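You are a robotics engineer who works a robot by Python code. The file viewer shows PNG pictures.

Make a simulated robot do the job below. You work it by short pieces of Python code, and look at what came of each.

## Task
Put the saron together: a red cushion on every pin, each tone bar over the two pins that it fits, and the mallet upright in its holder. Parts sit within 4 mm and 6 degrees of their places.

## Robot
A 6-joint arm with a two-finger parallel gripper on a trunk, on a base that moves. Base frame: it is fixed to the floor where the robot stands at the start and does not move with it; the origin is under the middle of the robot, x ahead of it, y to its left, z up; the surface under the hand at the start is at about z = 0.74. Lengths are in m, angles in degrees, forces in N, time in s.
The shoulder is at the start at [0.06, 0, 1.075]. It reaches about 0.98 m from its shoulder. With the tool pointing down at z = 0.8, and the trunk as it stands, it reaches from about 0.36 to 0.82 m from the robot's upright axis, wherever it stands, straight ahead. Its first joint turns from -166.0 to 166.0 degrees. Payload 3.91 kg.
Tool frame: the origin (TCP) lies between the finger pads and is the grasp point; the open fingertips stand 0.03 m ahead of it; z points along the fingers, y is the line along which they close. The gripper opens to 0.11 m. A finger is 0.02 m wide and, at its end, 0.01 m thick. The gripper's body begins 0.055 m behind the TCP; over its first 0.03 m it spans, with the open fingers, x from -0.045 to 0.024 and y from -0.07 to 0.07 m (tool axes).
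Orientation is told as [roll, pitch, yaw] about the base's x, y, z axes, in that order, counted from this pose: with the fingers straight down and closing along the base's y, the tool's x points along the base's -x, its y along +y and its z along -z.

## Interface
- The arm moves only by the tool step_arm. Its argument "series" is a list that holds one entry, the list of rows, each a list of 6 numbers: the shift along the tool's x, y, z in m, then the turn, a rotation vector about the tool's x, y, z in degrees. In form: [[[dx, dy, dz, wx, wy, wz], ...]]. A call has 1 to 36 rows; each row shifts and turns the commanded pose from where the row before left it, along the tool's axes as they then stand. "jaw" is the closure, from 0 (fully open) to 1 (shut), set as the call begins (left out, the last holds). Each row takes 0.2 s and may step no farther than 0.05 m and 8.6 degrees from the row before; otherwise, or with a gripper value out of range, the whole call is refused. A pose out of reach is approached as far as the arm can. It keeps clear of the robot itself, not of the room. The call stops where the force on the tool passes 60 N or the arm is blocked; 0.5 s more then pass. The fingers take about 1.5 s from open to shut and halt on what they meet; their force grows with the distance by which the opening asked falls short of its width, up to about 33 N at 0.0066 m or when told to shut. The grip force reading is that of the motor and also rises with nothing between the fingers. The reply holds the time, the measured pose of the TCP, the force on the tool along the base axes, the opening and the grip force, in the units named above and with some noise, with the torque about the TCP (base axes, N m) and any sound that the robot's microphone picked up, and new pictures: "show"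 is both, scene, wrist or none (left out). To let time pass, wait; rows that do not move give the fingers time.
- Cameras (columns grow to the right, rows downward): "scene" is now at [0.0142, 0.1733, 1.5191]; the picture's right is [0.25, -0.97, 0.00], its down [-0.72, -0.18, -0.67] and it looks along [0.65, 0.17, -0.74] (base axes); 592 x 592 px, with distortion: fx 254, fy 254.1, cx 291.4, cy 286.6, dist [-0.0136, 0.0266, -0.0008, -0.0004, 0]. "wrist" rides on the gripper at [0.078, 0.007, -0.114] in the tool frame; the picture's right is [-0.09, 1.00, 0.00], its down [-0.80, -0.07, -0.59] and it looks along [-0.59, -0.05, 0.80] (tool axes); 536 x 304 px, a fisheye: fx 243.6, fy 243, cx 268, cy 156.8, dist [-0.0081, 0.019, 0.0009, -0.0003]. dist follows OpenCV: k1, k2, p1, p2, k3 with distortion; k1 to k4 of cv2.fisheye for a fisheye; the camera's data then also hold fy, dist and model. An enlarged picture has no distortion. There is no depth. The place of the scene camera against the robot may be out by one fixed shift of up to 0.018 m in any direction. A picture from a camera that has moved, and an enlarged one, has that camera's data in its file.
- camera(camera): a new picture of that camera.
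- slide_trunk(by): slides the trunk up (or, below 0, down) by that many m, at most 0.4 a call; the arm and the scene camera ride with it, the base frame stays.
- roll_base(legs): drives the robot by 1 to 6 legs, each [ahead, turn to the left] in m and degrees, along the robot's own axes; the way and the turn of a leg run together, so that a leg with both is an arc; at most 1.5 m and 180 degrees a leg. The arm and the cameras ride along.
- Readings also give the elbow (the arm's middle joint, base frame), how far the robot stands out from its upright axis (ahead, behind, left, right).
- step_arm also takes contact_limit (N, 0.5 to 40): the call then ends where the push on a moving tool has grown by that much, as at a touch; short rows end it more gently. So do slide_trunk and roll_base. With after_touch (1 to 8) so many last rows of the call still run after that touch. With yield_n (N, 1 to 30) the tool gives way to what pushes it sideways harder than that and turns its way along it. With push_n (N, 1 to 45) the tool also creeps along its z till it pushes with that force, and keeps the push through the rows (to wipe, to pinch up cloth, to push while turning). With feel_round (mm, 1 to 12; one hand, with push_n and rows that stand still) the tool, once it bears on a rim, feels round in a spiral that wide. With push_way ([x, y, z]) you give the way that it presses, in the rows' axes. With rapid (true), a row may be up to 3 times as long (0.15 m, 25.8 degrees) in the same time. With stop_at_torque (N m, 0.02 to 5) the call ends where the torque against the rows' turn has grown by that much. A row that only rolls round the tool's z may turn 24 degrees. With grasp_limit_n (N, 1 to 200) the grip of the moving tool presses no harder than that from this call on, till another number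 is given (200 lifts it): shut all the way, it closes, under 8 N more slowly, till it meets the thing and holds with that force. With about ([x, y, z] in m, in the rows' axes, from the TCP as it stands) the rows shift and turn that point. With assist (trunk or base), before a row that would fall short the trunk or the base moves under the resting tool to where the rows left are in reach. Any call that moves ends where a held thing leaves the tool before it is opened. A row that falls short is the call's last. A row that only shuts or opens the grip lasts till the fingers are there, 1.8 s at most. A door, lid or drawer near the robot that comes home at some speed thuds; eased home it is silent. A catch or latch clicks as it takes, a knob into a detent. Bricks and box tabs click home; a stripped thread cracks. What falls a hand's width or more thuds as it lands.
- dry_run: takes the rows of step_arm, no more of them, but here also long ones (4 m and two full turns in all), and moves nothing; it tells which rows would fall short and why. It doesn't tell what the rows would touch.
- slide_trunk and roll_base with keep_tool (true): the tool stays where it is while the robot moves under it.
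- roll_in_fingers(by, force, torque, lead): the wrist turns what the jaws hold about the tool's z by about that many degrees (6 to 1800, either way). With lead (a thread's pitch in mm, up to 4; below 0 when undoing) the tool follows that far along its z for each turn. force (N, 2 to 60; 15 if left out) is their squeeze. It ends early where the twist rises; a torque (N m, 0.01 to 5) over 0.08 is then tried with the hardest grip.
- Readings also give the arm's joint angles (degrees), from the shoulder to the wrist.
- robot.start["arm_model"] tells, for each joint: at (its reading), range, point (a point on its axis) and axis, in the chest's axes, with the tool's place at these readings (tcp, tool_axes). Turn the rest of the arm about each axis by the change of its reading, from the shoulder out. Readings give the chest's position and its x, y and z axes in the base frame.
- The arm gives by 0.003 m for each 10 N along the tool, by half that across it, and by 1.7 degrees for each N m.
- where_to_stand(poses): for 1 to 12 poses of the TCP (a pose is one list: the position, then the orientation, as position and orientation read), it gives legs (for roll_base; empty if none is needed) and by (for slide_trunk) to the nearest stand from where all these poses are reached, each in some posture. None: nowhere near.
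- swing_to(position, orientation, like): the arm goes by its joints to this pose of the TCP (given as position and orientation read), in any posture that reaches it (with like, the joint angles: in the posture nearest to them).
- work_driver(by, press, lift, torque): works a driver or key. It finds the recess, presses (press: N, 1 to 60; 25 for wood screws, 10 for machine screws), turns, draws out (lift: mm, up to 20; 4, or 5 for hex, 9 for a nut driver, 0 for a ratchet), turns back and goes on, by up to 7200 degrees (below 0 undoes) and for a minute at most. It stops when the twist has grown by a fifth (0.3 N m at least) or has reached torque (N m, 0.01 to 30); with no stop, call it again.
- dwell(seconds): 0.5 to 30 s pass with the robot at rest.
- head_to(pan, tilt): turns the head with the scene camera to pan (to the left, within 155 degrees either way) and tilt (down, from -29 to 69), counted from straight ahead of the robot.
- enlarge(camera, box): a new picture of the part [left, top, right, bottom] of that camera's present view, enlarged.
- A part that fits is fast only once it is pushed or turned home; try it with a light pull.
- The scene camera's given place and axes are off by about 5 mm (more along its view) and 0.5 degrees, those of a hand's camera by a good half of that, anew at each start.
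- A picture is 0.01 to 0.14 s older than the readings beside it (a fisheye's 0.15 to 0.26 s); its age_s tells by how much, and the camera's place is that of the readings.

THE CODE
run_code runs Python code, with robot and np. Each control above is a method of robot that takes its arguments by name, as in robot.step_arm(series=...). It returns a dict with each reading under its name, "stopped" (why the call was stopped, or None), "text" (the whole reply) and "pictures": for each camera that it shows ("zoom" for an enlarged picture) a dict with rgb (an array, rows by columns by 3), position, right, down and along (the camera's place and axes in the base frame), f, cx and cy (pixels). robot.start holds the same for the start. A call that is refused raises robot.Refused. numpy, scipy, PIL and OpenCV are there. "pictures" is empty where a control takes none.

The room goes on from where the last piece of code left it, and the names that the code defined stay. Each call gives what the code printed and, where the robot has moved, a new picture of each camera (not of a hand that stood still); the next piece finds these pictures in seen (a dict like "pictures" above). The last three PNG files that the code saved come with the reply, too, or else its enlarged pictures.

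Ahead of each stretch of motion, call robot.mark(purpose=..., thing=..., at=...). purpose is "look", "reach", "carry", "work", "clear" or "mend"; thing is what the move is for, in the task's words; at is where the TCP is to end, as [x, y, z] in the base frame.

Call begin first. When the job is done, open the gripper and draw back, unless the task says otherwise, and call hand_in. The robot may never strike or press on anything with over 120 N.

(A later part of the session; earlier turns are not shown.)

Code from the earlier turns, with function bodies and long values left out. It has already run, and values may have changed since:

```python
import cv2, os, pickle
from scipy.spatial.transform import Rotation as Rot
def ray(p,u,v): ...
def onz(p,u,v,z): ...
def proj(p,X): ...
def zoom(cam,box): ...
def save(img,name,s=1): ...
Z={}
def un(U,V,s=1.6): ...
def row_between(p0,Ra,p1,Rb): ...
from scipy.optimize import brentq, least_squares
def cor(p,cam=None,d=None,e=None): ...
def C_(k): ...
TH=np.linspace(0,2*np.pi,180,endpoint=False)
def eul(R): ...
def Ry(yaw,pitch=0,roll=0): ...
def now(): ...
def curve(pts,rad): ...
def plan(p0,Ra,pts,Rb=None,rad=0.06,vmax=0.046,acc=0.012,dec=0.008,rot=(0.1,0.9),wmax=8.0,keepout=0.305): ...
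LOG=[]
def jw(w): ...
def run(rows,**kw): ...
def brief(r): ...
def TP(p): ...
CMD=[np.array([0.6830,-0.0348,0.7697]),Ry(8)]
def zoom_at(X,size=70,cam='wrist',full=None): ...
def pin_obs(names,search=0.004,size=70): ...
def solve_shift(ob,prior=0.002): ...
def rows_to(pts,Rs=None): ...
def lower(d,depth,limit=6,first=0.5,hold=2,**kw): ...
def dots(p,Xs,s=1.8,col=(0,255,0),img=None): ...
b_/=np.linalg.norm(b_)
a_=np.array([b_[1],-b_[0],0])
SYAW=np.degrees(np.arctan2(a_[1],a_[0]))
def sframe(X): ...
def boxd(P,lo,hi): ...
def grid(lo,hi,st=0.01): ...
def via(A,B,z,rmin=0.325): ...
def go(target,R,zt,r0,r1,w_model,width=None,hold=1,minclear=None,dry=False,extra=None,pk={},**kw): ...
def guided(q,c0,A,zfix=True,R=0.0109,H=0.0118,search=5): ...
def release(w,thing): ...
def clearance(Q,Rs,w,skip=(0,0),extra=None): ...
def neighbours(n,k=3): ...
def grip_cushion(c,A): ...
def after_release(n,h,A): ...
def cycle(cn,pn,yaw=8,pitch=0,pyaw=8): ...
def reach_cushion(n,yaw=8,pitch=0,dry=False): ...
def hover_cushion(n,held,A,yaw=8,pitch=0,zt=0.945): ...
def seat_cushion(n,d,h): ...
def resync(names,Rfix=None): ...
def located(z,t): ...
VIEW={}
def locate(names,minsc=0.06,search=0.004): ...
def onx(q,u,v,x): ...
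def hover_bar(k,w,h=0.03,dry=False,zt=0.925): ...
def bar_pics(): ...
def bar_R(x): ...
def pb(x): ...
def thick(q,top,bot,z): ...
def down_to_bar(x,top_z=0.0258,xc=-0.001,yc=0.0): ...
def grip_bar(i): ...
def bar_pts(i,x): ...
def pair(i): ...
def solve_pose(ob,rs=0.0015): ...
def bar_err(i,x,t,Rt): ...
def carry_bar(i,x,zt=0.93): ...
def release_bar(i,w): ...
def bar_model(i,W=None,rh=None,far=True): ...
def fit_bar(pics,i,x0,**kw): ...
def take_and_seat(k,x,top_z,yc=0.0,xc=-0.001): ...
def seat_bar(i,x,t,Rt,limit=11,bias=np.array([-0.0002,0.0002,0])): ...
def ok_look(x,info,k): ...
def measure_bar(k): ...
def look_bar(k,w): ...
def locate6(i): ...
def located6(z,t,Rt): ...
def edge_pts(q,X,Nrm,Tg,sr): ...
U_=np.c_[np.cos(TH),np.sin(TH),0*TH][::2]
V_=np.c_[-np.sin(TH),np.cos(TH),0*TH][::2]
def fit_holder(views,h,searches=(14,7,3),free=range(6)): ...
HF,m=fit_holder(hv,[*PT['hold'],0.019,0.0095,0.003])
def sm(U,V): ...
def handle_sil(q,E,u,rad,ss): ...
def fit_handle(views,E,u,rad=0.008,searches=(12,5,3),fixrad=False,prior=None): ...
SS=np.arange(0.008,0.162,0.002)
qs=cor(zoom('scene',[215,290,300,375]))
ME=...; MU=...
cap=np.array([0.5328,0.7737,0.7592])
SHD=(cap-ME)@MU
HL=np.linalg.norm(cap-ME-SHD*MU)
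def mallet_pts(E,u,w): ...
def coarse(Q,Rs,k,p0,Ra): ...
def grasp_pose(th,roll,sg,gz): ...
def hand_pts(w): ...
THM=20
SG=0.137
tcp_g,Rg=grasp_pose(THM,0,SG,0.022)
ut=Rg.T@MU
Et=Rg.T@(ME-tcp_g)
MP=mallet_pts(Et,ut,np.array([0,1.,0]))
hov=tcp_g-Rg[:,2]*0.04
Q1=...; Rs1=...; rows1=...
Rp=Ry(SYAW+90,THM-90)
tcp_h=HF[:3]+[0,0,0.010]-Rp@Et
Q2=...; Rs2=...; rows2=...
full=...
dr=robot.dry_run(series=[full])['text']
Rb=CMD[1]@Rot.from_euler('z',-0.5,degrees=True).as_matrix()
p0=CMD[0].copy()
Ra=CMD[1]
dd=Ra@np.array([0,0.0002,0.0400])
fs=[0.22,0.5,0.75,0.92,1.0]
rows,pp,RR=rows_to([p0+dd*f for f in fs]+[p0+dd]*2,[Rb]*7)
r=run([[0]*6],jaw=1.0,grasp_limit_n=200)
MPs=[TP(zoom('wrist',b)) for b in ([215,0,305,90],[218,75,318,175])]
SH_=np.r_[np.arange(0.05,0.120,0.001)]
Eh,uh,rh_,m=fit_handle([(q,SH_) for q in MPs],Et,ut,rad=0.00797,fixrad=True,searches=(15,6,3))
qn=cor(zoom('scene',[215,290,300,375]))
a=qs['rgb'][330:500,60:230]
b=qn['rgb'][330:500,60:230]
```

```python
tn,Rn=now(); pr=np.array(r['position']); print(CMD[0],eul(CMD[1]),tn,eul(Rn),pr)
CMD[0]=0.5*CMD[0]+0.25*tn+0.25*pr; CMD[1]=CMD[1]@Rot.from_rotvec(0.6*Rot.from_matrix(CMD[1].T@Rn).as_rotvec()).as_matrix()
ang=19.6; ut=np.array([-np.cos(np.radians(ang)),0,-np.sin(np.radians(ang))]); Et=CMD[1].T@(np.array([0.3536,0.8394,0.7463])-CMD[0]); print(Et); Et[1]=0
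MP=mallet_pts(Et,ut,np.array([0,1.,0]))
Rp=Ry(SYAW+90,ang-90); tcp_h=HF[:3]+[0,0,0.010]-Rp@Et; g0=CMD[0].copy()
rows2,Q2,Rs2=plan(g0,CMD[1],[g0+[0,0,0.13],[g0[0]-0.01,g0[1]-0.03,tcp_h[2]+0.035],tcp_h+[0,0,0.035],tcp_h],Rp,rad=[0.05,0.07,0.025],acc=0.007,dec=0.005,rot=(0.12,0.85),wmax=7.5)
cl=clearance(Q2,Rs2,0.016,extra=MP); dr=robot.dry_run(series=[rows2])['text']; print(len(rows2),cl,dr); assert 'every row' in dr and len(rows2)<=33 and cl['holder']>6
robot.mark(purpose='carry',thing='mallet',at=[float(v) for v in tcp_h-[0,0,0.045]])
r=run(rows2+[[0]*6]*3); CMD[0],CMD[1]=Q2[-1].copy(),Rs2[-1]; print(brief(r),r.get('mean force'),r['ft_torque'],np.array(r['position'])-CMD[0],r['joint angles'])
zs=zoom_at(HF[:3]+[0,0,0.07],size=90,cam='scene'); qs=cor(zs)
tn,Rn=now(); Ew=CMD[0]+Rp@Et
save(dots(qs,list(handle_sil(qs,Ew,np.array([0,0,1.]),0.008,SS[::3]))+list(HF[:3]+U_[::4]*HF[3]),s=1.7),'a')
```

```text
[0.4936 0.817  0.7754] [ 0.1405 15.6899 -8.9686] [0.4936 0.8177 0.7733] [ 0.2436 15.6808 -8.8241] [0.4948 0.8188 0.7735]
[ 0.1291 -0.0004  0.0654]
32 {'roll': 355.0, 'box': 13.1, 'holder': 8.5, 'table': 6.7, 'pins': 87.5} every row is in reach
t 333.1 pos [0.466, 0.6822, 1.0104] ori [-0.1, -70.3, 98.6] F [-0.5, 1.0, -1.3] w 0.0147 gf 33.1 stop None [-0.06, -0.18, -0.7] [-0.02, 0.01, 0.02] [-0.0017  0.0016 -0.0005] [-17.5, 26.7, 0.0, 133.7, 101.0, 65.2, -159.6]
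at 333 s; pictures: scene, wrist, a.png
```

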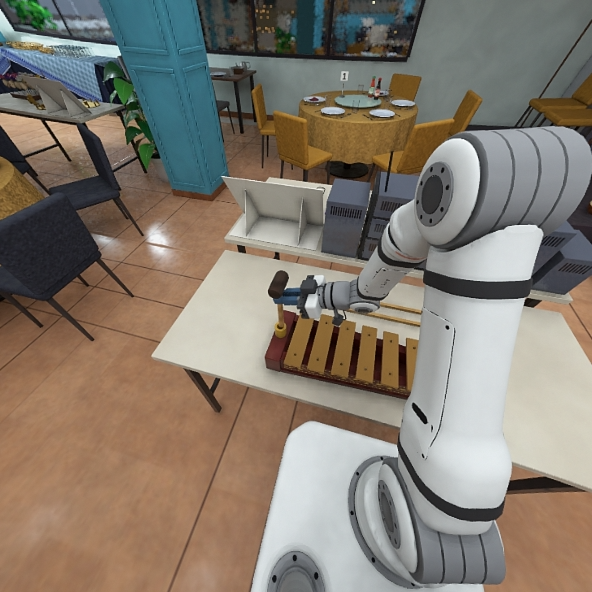

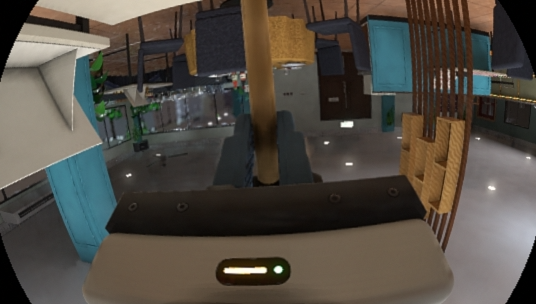

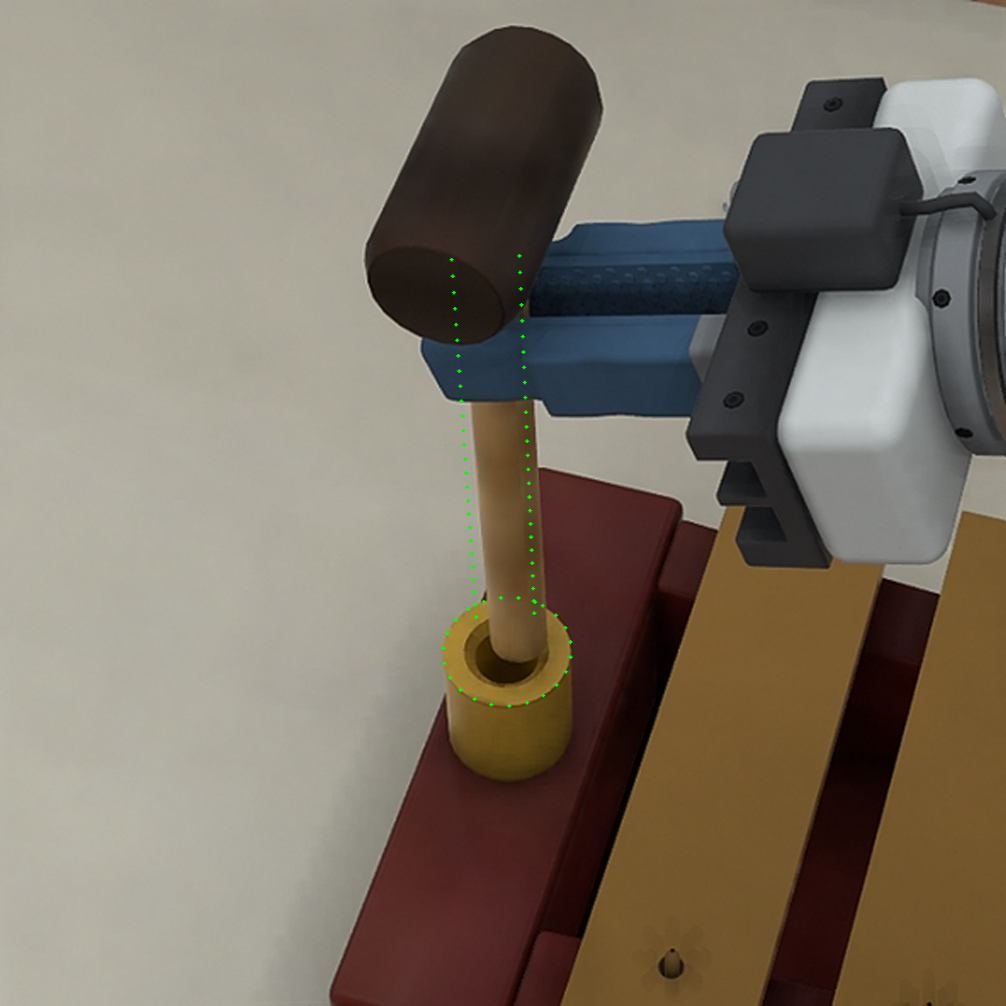

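```python
def mallet_state(show='a',ss=np.arange(0.008,0.095,0.001),E0=None):
    zs=zoom_at(HF[:3]+[0,0,0.045],size=62,cam='scene'); q=cor(zs)
    ms=None; e=np.zeros(2); r_,d_=q['right'],q['down']
    for sr in (10,4,3):
        ringw=HF[:3]+U_*HF[3]; qq=dict(q,position=q['position']+e[0]*r_+e[1]*d_); ok,p,n=edge_pts(qq,ringw,None,V_,sr)
        s=least_squares(lambda e:((proj(dict(q,position=q['position']+e[0]*r_+e[1]*d_),ringw)-p)*n).sum(1)[ok],e,x_scale=0.001,loss='cauchy',f_scale=1); e=s.x
    q=dict(q,position=q['position']+e[0]*r_+e[1]*d_); print('rim shift',e*1e3,np.median(np.abs(s.fun)))
    tn,Rn=now(); pr=np.array(LOG[-1]['position']); tc=0.3*CMD[0]+0.35*tn+0.35*pr; Rc=Rn
    print('tcp cmd',sframe(CMD[0])[0]*1e3,'cam',sframe(tn)[0]*1e3,'read',sframe(pr)[0]*1e3,eul(Rn),'holder',sframe(HF[:3])[0]*1e3)
    y=np.array([0,0,0.008]) if E0 is None else E0.copy()
    def un_(y):
        Rr=Rot.from_euler('y',y[1]).as_matrix(); u=Rr@ut; n=np.cross(ut,[0,1,0]); E=Et+y[0]*n
        return tc+Rc@E,Rc@u,y[2]
    for sr in (20,6,3):
        ok,p,n=edge_pts(q,handle_sil(q,*un_(y),ss),None,np.tile(un_(y)[1],(2*len(ss),1)),sr)
        s=least_squares(lambda y:((proj(q,handle_sil(q,*un_(y),ss))-p)*n).sum(1)[ok],y,x_scale=0.001,loss='cauchy',f_scale=max(0.7,sr/5)); y=s.x
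    E,u,rad=un_(y); print('fit',y,np.median(np.abs(s.fun)),'end-holder (a,b,z) mm',(sframe(E)-sframe(HF[:3]))[0]*1e3,'tilt a,b deg',np.degrees([u@a_,u@b_]))
    save(dots(q,list(handle_sil(q,E,u,rad,ss[::4]))+list(HF[:3]+U_[::4]*HF[3])+list(E+U_[::5]*0.006)+[tc+Rc@np.array([x_,y_,0.032]) for x_ in(-.0107,.0085) for y_ in (-.0175,-.0075,.0075,.0175)],s=1.7),show)
    return E,u,y,tc,Rc,q
E,u,ym,tc,Rc,qm=mallet_state()
MPs2=[TP(zoom('wrist',b)) for b in ([215,0,305,90],[218,75,318,175])]
print(fit_handle([(q,SH_) for q in MPs2],Eh,uh,rad=0.00797,fixrad=True,searches=(8,5,3)))
```

```text
rim shift [ 0.1107 -0.0375] 0.21539276289654075
tcp cmd [   0.2634  253.3203 1010.8561] cam [  -1.1898  254.8993 1011.7722] read [  -1.1432  255.1393 1010.4   ] [ -0.4202 -70.259   98.7249] holder [  0.2634 271.645  857.271 ]
fit [0.005  0.0094 0.0079] 0.1724178296923695 end-holder (a,b,z) mm [-0.6314 -4.161  10.1292] tilt a,b deg [-0.1412  0.6788]
(array([0.1293, 0.0001, 0.0645]), array([-0.9491, -0.0021, -0.3149]), 0.00797, np.float64(0.08321456809903885))
at 333 s; pictures: a.png
```

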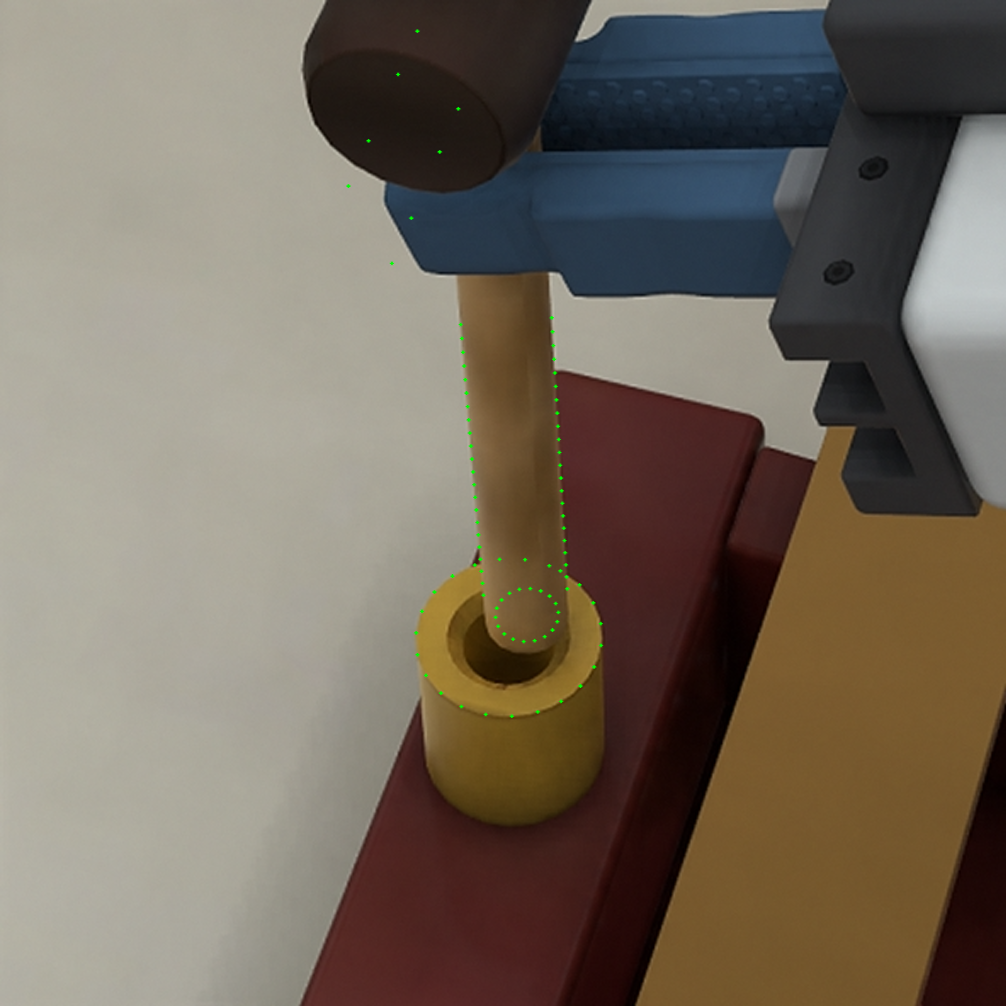

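```python
q=VIEW['hold_f0']
for U,V in [(738,180),(733,210),(722,232)]:
    o,d=ray(q,U-536,V); oc=o[:2]-HF[:2]; A_=d[:2]@d[:2]; B_=2*oc@d[:2]; C0=oc@oc-0.009**2; s=(-B_+np.sqrt(B_*B_-4*A_*C0))/(2*A_); print('bore bottom depth',HF[2]-(o+s*d)[2])
off=E-HF[:3]; corr=np.r_[-off[:2],0]+a_*0.0003
rv=np.cross(u,[0,0,1.]); piv=CMD[1]@Et; p0=CMD[0].copy(); Ra=CMD[1]
steps=[0.001,0.003,0.006,0.010,0.014,0.018,0.022,0.026,0.030,0.034]; fr=[0.45,0.9,1]+[1]*7; pts=[];Rs=[]
for s_,f_ in zip(steps,fr):
    Rd=Rot.from_rotvec(rv*f_).as_matrix(); pts.append(p0+corr*f_-[0,0,s_]+piv-Rd@piv); Rs.append(Rd@Ra)
rows,pp,RR=rows_to(pts+[pts[-1]]*3,Rs+[Rs[-1]]*3); print(robot.dry_run(series=[rows])['text'])
r=run(rows,contact_limit=5); CMD[0],CMD[1]=pp,RR; print(brief(r),r.get('mean force'),r['ft_torque'])
E,u,ym,tc,Rc,qm=mallet_state(ss=np.arange(0.04,0.095,0.001),E0=ym)
```

```text
bore bottom depth 0.04041110486110533
bore bottom depth 0.040145270503525565
bore bottom depth 0.04038399124726344
every row is in reach
t 335.9 pos [0.4671, 0.6836, 0.9768] ori [0.9, -71.1, 97.5] F [-0.6, -0.2, -0.8] w 0.0147 gf 33.0 stop None [-0.72, -0.13, -1.03] [-0.06, 0.06, 0.0]
rim shift [ 0.0401 -0.0154] 0.20215023576426672
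tcp cmd [  1.5484 255.7816 976.6285] cam [ -0.1437 256.7936 977.449 ] read [  0.1493 256.3638 976.8   ] [  0.9035 -71.2583  97.3915] holder [  0.2634 271.645  857.271 ]
fit [0.0053 0.0088 0.0079] 0.11485753943901932 end-holder (a,b,z) mm [ -0.4853  -0.0807 -23.6661] tilt a,b deg [ 0.2894 -0.3559]
at 336 s; pictures: scene, wrist, a.png
```

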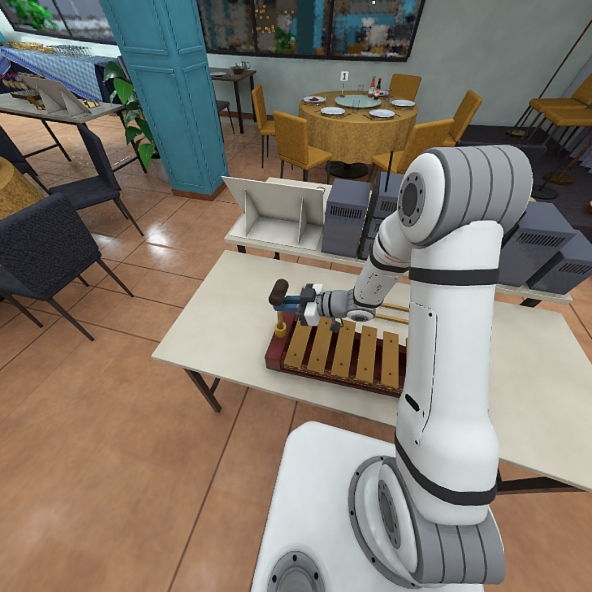

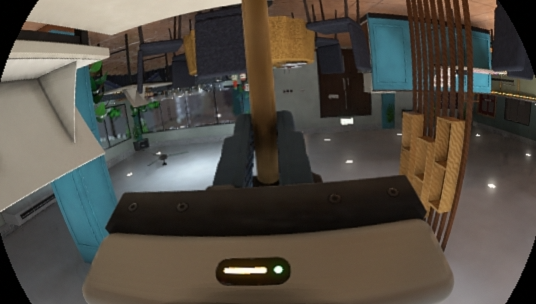

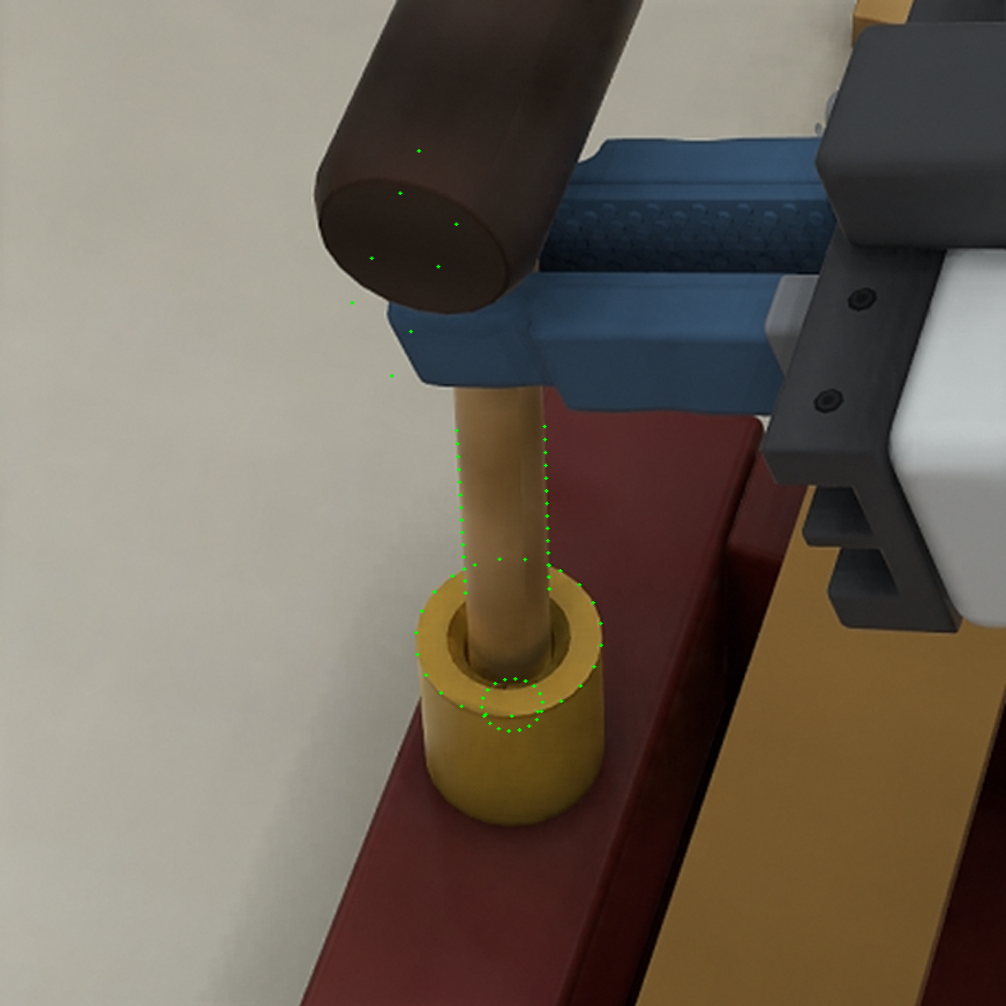

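```python
p0=CMD[0].copy(); steps=[0.004,0.008,0.011]+list(np.arange(0.0122,0.0205,0.0012))
rows,pp,RR=rows_to([p0-a_*0.0005-[0,0,s_] for s_ in steps]); z0=LOG[-1]['position'][2]
r=run(rows,contact_limit=3); print(brief(r),r['ft_torque'])
r2=robot.dwell(seconds=0.5); LOG.append(r2); print(brief(r2),r2.get('mean force'),r2['ft_torque'])
CMD[0]=p0-a_*0.0005+[0,0,r2['position'][2]-z0] if r['stopped'] else pp
E,u,ym,tc,Rc,qm=mallet_state(ss=np.arange(0.055,0.100,0.001),E0=ym)
```

```text
t 337.3 pos [0.4675, 0.6845, 0.966] ori [0.8, -71.3, 97.8] F [-0.6, -0.1, 1.9] w 0.0147 gf 33.1 stop stopped in row 4: the force on the tool changed by as much as was asked; the commanded pose now lies on the row's line, as far along as the tool got [0.03, 0.06, 0.0]
t 337.8 pos [0.4675, 0.6845, 0.966] ori [0.8, -71.3, 97.8] F [-0.3, 0.7, 0.7] w 0.0147 gf 32.8 stop None [-0.27, 0.66, 1.2] [0.07, 0.05, 0.0]
rim shift [ 0.0406 -0.0377] 0.22007610001405453
tcp cmd [  1.0484 255.7816 965.8285] cam [  0.3688 256.1055 966.6742] read [  0.6764 257.1958 966.    ] [  0.8201 -71.2251  97.5881] holder [  0.2634 271.645  857.271 ]
fit [0.0053 0.0105 0.0079] 0.15980720177595759 end-holder (a,b,z) mm [ -0.2368  -0.1568 -34.4671] tilt a,b deg [ 0.2638 -0.2256]
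at 338 s; pictures: scene, wrist, a.png
```

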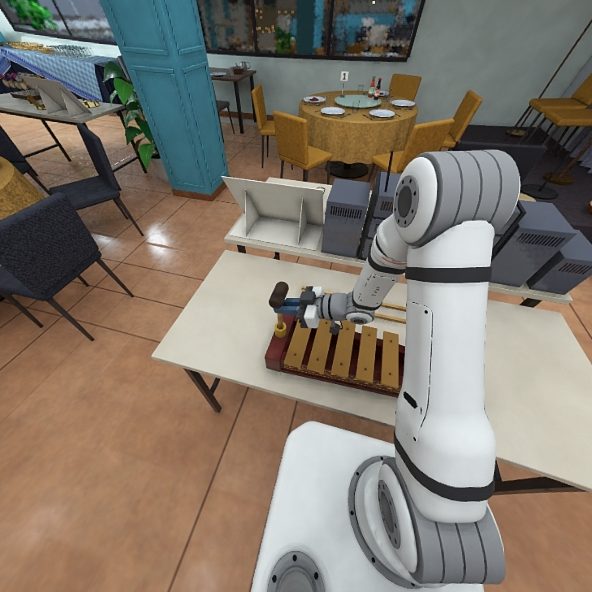

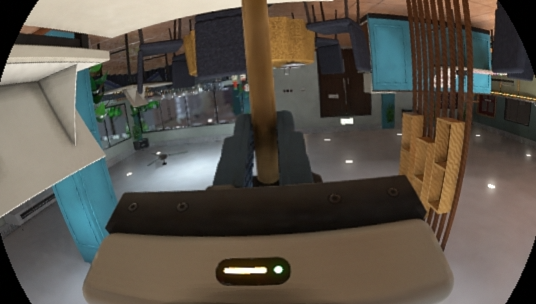

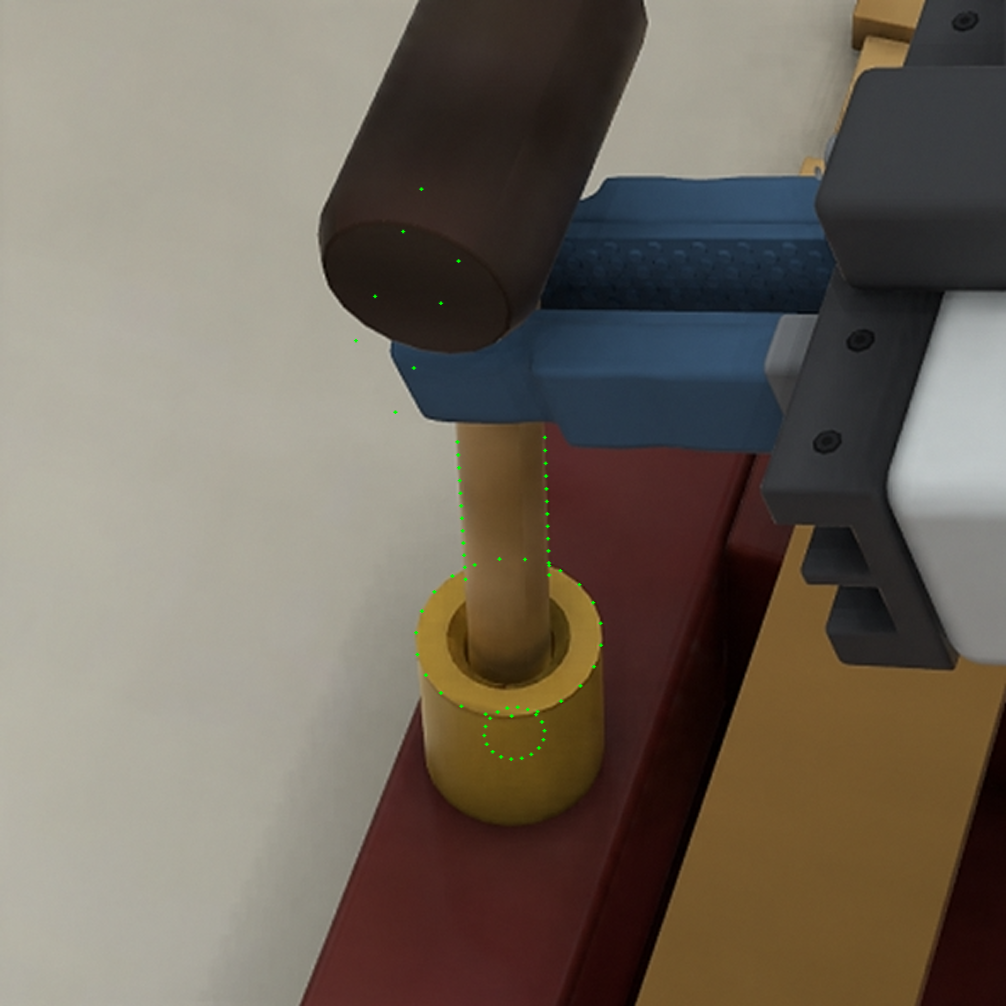

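```python
def head_fit(q,c,w,R=0.021,L=None,rc=0.0175,free=(0,1,2),searches=(14,6,3),col=None):
    pass
zh=zoom('scene',[250,265,312,327]); qh=cor(zh); save(zh,'a',1.7)
o,d=ray(qm,*un(417,287,1.7)); s=((HF[:3]-a_*HL-o)@a_)/(d@a_); X=o+s*d; print('near cap',sframe(X)[0]-sframe(HF[:3])[0],'=> end depth',SHD-(X[2]-HF[2]))
# handle end in the first hover picture, as a check on the in-hand length
print('table pose: end->cap along handle',(cap-np.array([0.3536,0.8391,0.7463]))@MU)
qe=cor(Z['s2mal']); save(dots(qe,[np.array([0.3536,0.8391,0.7463]),cap]+[np.array([0.3536,0.8391,0.7463])+0.006*(np.cos(t_)*np.cross(MU,[0,0,1])+np.sin(t_)*np.array([0,0,1.])) for t_ in TH[::15]],s=1.7),'b')
```

```text
near cap [-0.0361 -0.0013  0.1542] => end depth 0.03380872513766525
table pose: end->cap along handle 0.1879682784029928
at 338 s; pictures: a.png, b.png
```

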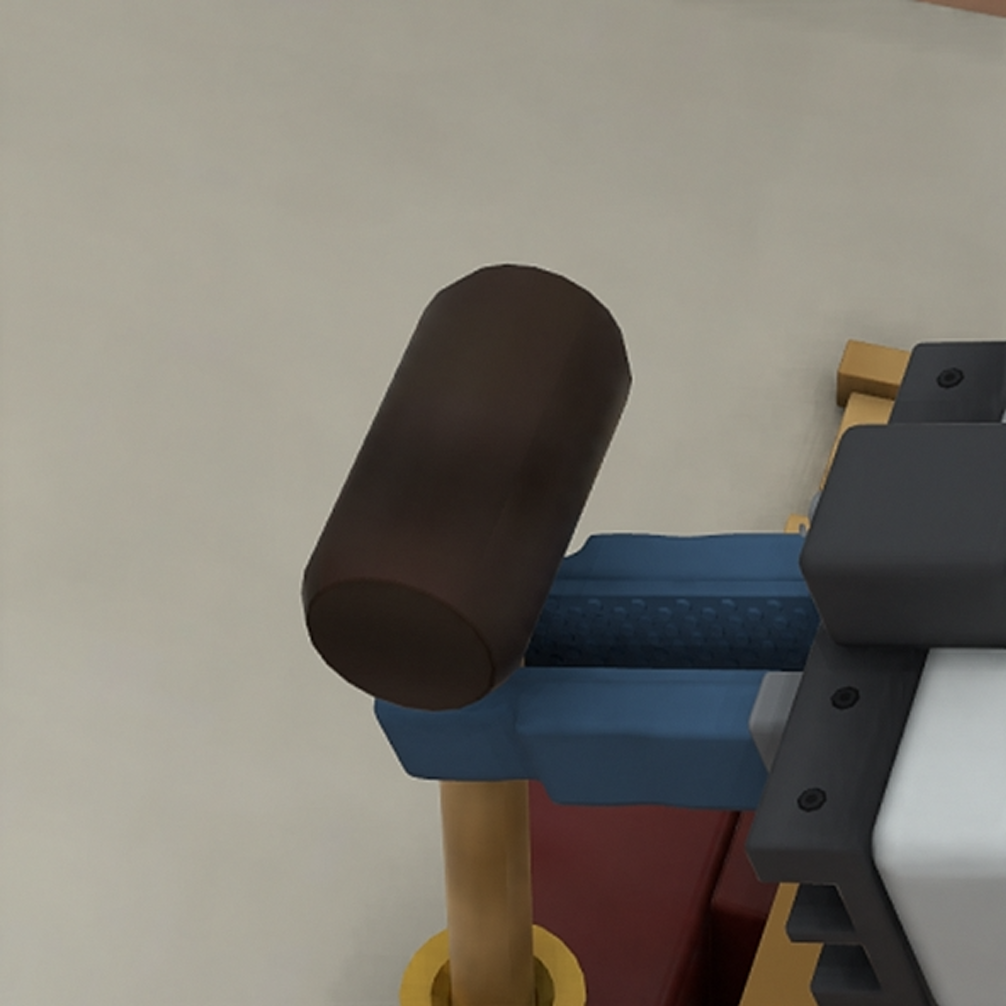

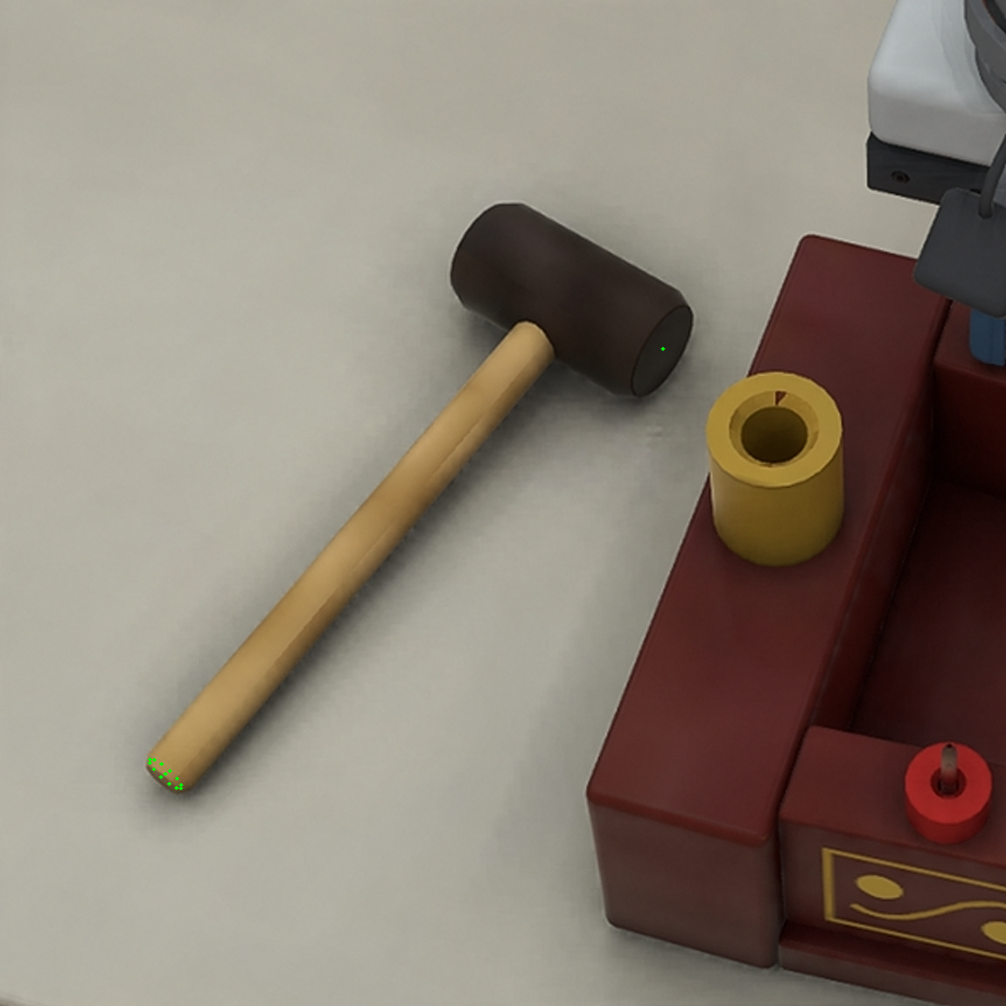

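```python
robot.mark(purpose='work',thing='mallet',at=[float(v) for v in CMD[0]-[0,0,0.001]])
p0=CMD[0].copy(); z0=r2['position'][2]
rows,pp,RR=rows_to([p0-[0,0,s_] for s_ in np.arange(0.0006,0.0055,0.0006)])
r=run(rows,contact_limit=5); print(brief(r),r['ft_torque'])
r2=robot.dwell(seconds=0.5); LOG.append(r2); print(brief(r2),r2.get('mean force'),r2['ft_torque'])
CMD[0]=p0+[0,0,r2['position'][2]-z0] if r['stopped'] else pp
zh2=zoom('scene',[250,265,312,327]); f32=lambda z:z['rgb'][140:330,170:330,1].astype(np.float32)
print('head shift px',cv2.phaseCorrelate(f32(zh),f32(zh2)),'px per mm',proj(qh,X-[0,0,.001])-proj(qh,X))
E,u,ym,tc,Rc,qm=mallet_state(ss=np.arange(0.055,0.100,0.001),E0=ym)
```

```text
t 339.4 pos [0.4672, 0.6826, 0.9664] ori [0.9, -71.6, 97.5] F [0.0, 0.2, 1.7] w 0.0147 gf 33.2 stop stopped in row 5: the force on the tool changed by as much as was asked; the commanded pose now lies on the row's line, as far along as the tool got [0.07, 0.02, 0.0]
t 339.9 pos [0.467, 0.6829, 0.9665] ori [0.7, -71.3, 97.8] F [-1.0, 1.2, 1.2] w 0.0147 gf 33.1 stop None [-0.25, 0.28, 0.92] [0.1, 0.07, -0.02]
head shift px ((0.7729409598659913, 0.6287773474148963), 1.0385025570789972) px per mm [0.1736 2.2743]
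rim shift [ 0.1013 -0.0568] 0.21768235227039046
tcp cmd [  1.0484 255.7816 966.3285] cam [  0.4197 255.6817 966.6867] read [ -0.0517 255.6859 966.5   ] [  0.8194 -71.2305  97.6268] holder [  0.2634 271.645  857.271 ]
fit [0.0052 0.0108 0.0079] 0.1778156688633919 end-holder (a,b,z) mm [ -0.4832  -0.7175 -34.1348] tilt a,b deg [ 0.2637 -0.215 ]
at 340 s; pictures: scene, wrist, a.png
```

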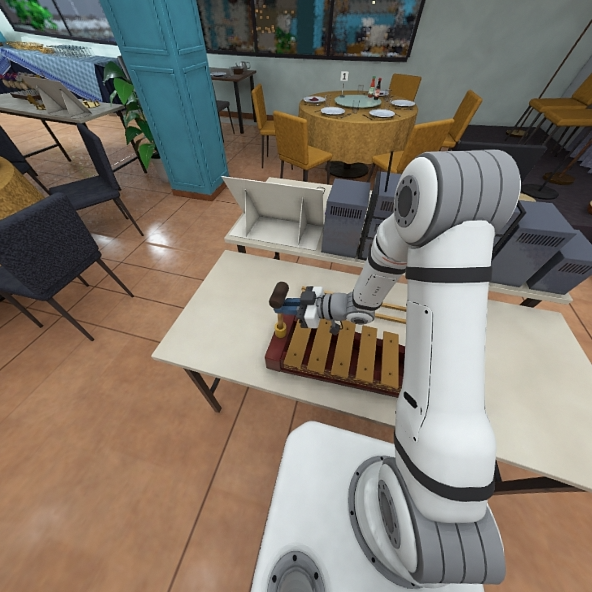

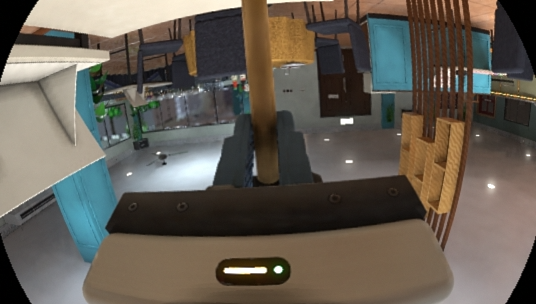

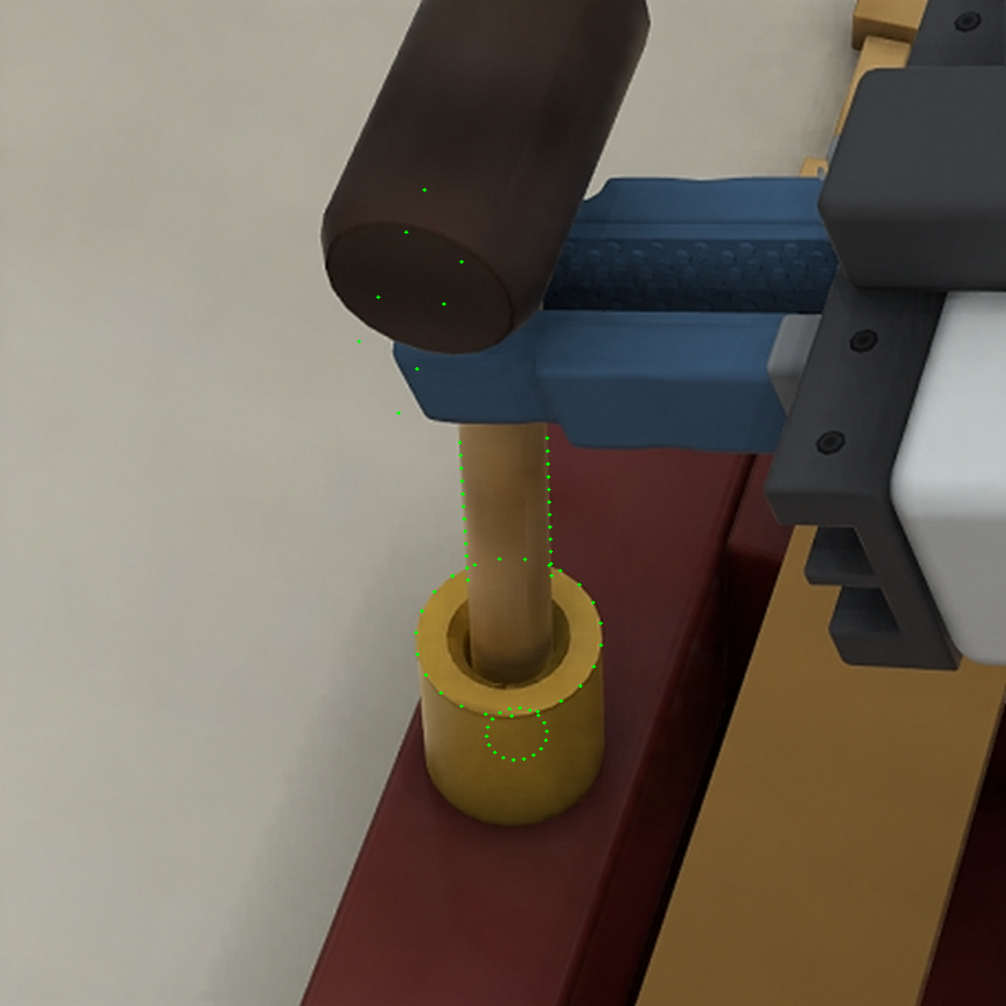

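```python
end=CMD[0]-CMD[1][:,2]*0.11+[0,0,0.06]
robot.mark(purpose='clear',thing='mallet',at=[float(v) for v in end])
r=run([[0]*6],jaw=jw(0.045)); print(brief(r))
assert r['width']>0.04
rows,Q,Rs=plan(CMD[0],CMD[1],[CMD[0]-CMD[1][:,2]*0.08,end],rad=0.03,acc=0.008,dec=0.007)
dr=robot.dry_run(series=[rows])['text']; print(dr); assert 'every row' in dr
r=run(rows+[[0]*6]*2,jaw=0.0); CMD[0]=Q[-1]; print(r['text'])
r=robot.dwell(seconds=1.5)
Z['fin1']=zoom('scene',[240,270,340,370]);Z['fin2']=zoom('scene',[255,300,375,400]);Z['fin3']=zoom('scene',[340,315,460,415])
for k in ['fin1','fin2','fin3']: save(Z[k],k,1.5)
```

```text
t 341.2 pos [0.4668, 0.6827, 0.9652] ori [0.4, -70.8, 98.1] F [-1.0, -0.1, -0.9] w 0.0447 gf 0.1 stop None
every row is in reach
time: 343.7
position: [0.4825, 0.5805, 1.0607]
orientation: [0.3, -70.8, 98.1]
force: [0.4, -0.8, -0.4]
mean force: [-0.17, 0.19, 0.03]
ft_torque: [-0.01, 0.01, 0.0]
width: 0.1099
grasp_force: 0.0
joint angles: [-1.4, 17.8, 0.0, 136.2, 83.8, 71.6, -152.5]
elbow: [0.3191, 0.3502, 1.442]
joints allow a turn about the tool's z of: [320.0, -20.0]
trunk travel left (down, up): [-0.5, 0.11]
robot x, y, heading: [0.1025, 0.307, 10.1]
stands out: [0.489, 0.26, 0.263, 0.263]
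chest position: [0.1035, 0.3096, 1.0743]
chest axes: [[0.9853, 0.1707, -0.0001], [-0.1707, 0.9853, 0.0], [0.0001, 0.0, 1.0]]
head pan, tilt: [14.4, 47.7]
at 345 s; pictures: scene, wrist, fin1.png, fin2.png, fin3.png
```

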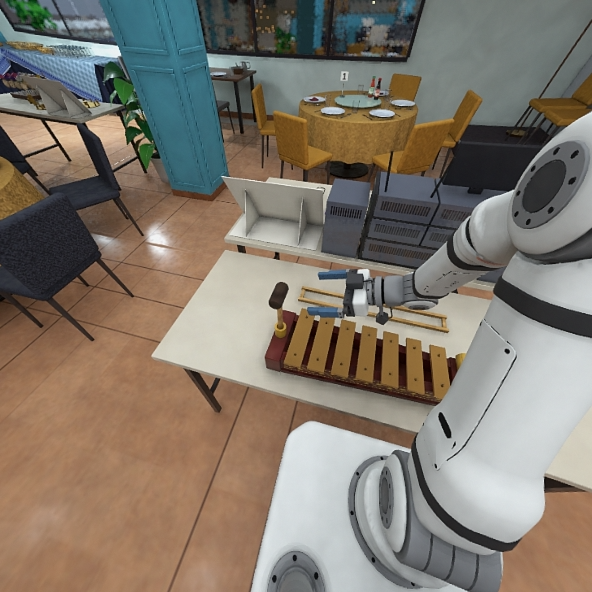

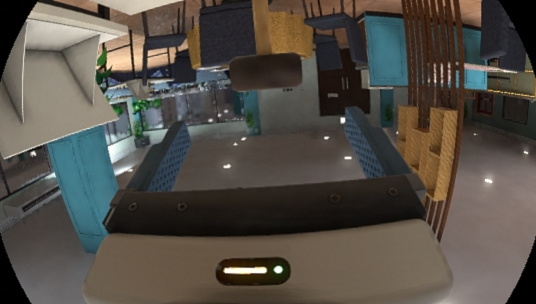

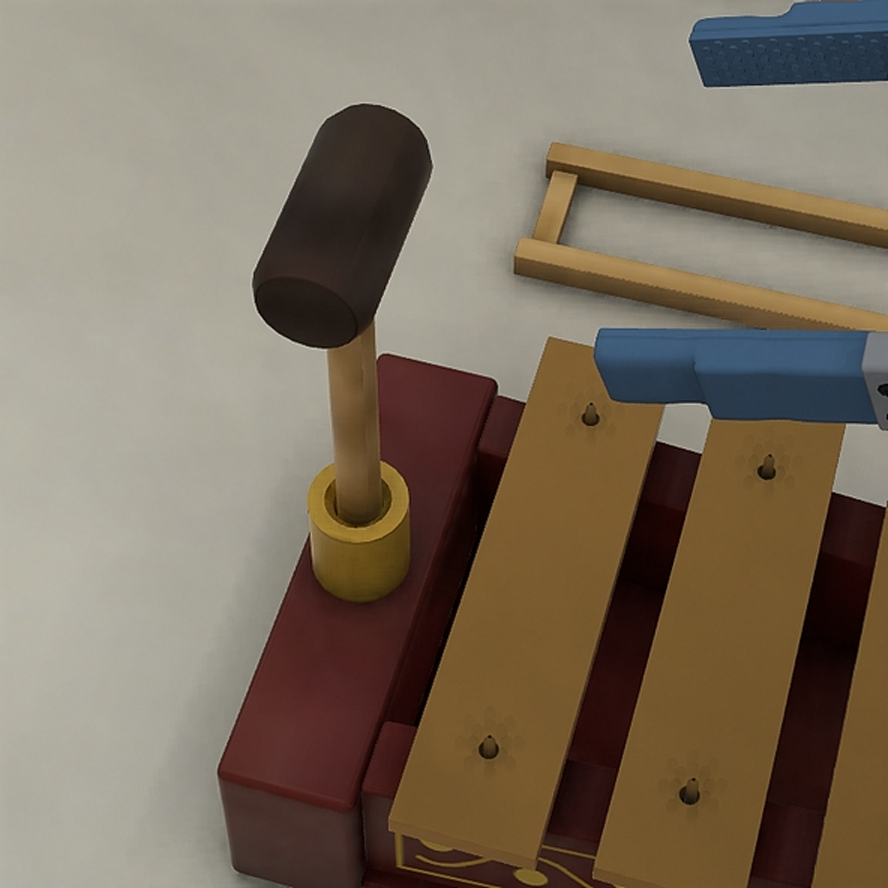

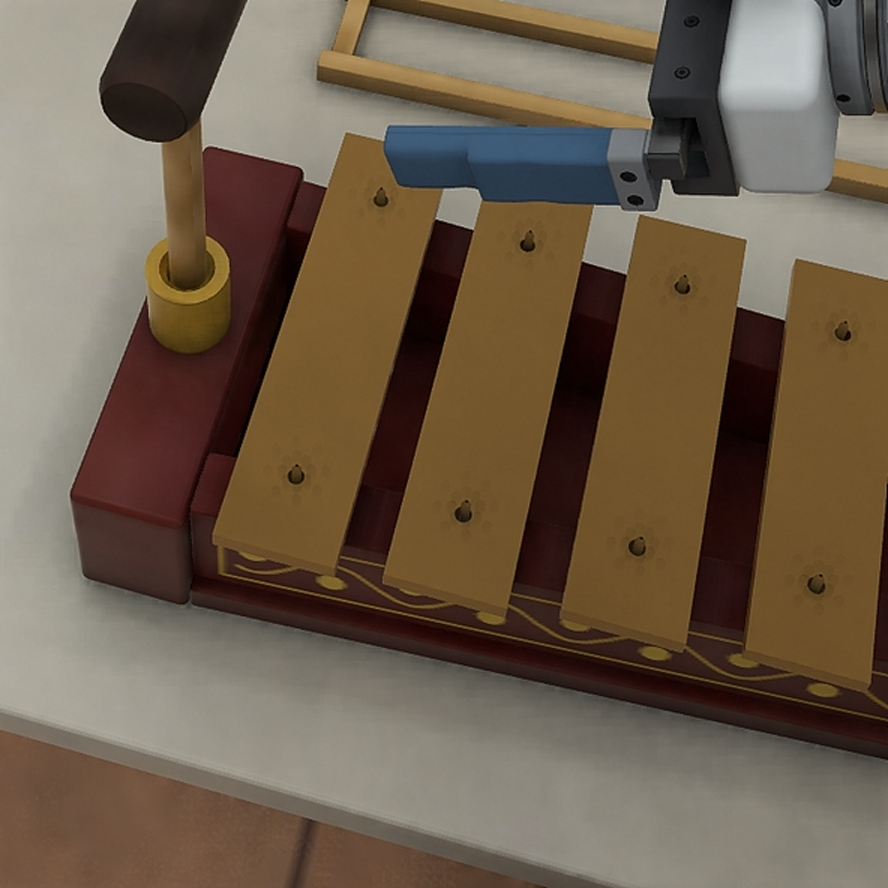

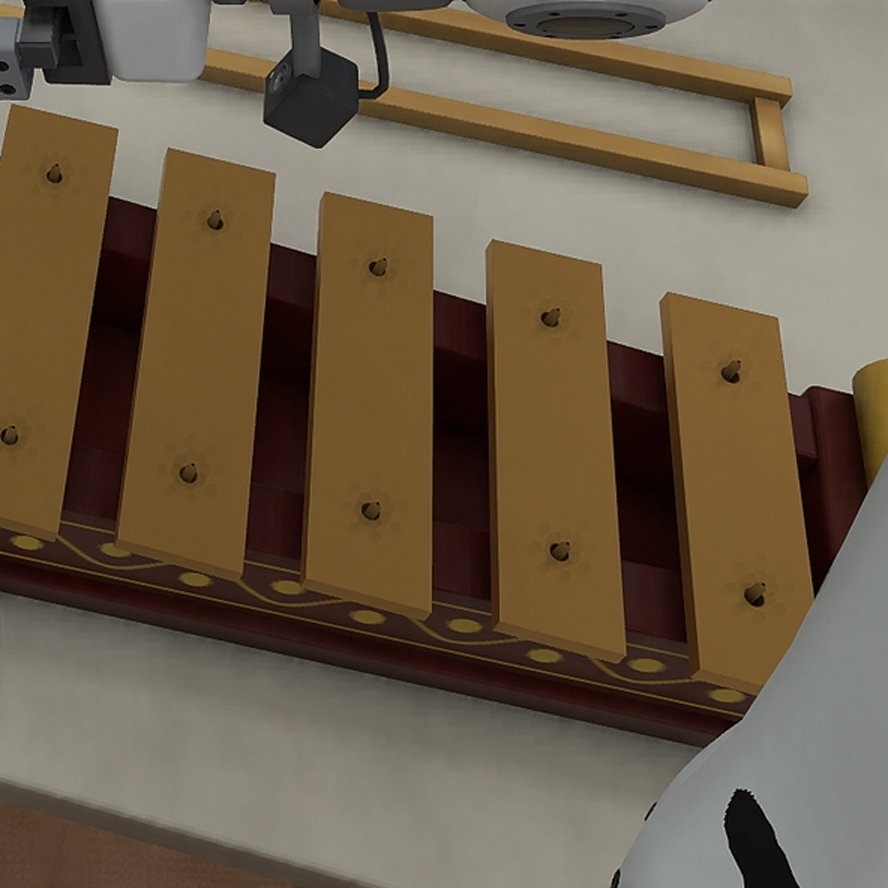

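```python
qs_=cor(zoom_at(HF[:3]+[0,0,0.045],size=62,cam='scene')); qw_=cor(zoom('wrist',[215,0,315,100]))
Ef,uf,rf,m=fit_handle([(qs_,np.arange(0.05,0.11,0.001)),(qw_,np.arange(0.10,0.16,0.001))],HF[:3]-[0,0,0.038],np.array([0,0,1.]),rad=0.0079,fixrad=True,searches=(14,6,3))
print('tilt deg',np.degrees(np.arccos(uf[2])),'foot offset mm',(Ef-HF[:3])[:2]*1e3,'mid offset',(Ef+0.1*uf-HF[:3])[:2]*1e3,m)
q=cor(Z['fin1']); print('rack corner now',onz(q,*un(519,241,1.5),0.752),'before',onz(C_('s1L'),*un(346,17),0.752))
print('saron corner now',onz(q,*un(220,772,1.5),0.8185),'before',onz(C_('s1L'),*un(24,586),0.8185))
save(np.hstack([dots(qs_,handle_sil(qs_,Ef,uf,rf,np.arange(0.05,0.11,0.004)),s=1)[:536],dots(qw_,handle_sil(qw_,Ef,uf,rf,np.arange(0.10,0.16,0.004)),s=1)]),'a')
```

```text
tilt deg 0.10029393357761451 foot offset mm [-2.336  -1.6458] mid offset [-2.2472 -1.7967] 0.19046984456851923
rack corner now [0.6774 0.7264 0.752 ] before [0.6797 0.7266 0.752 ]
saron corner now [0.3689 0.7051 0.8185] before [0.3695 0.7056 0.8185]
at 345 s; pictures: a.png
```

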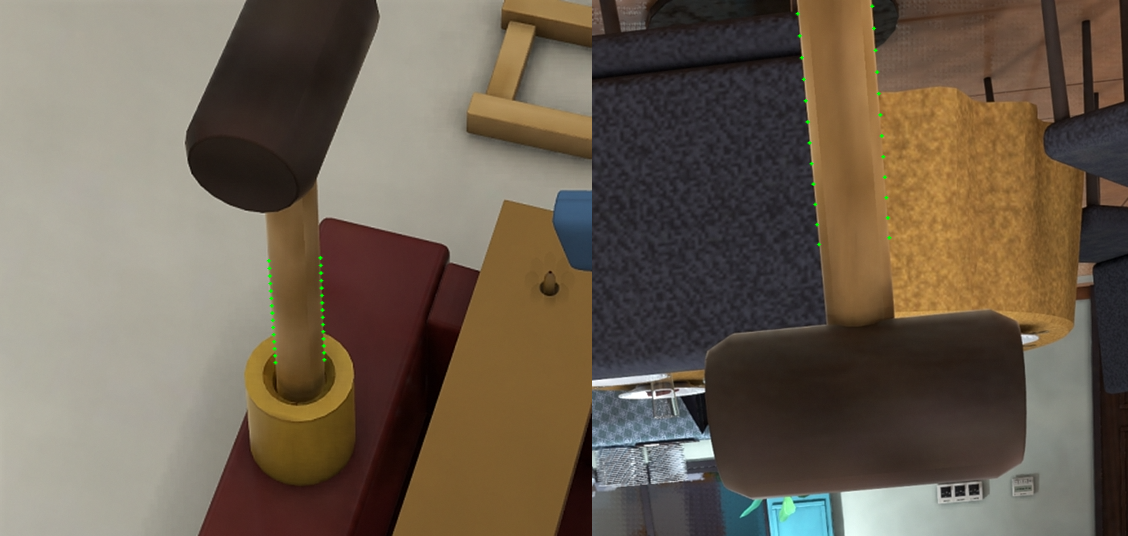

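Request:
hand_in()

```text
Handed in.
```

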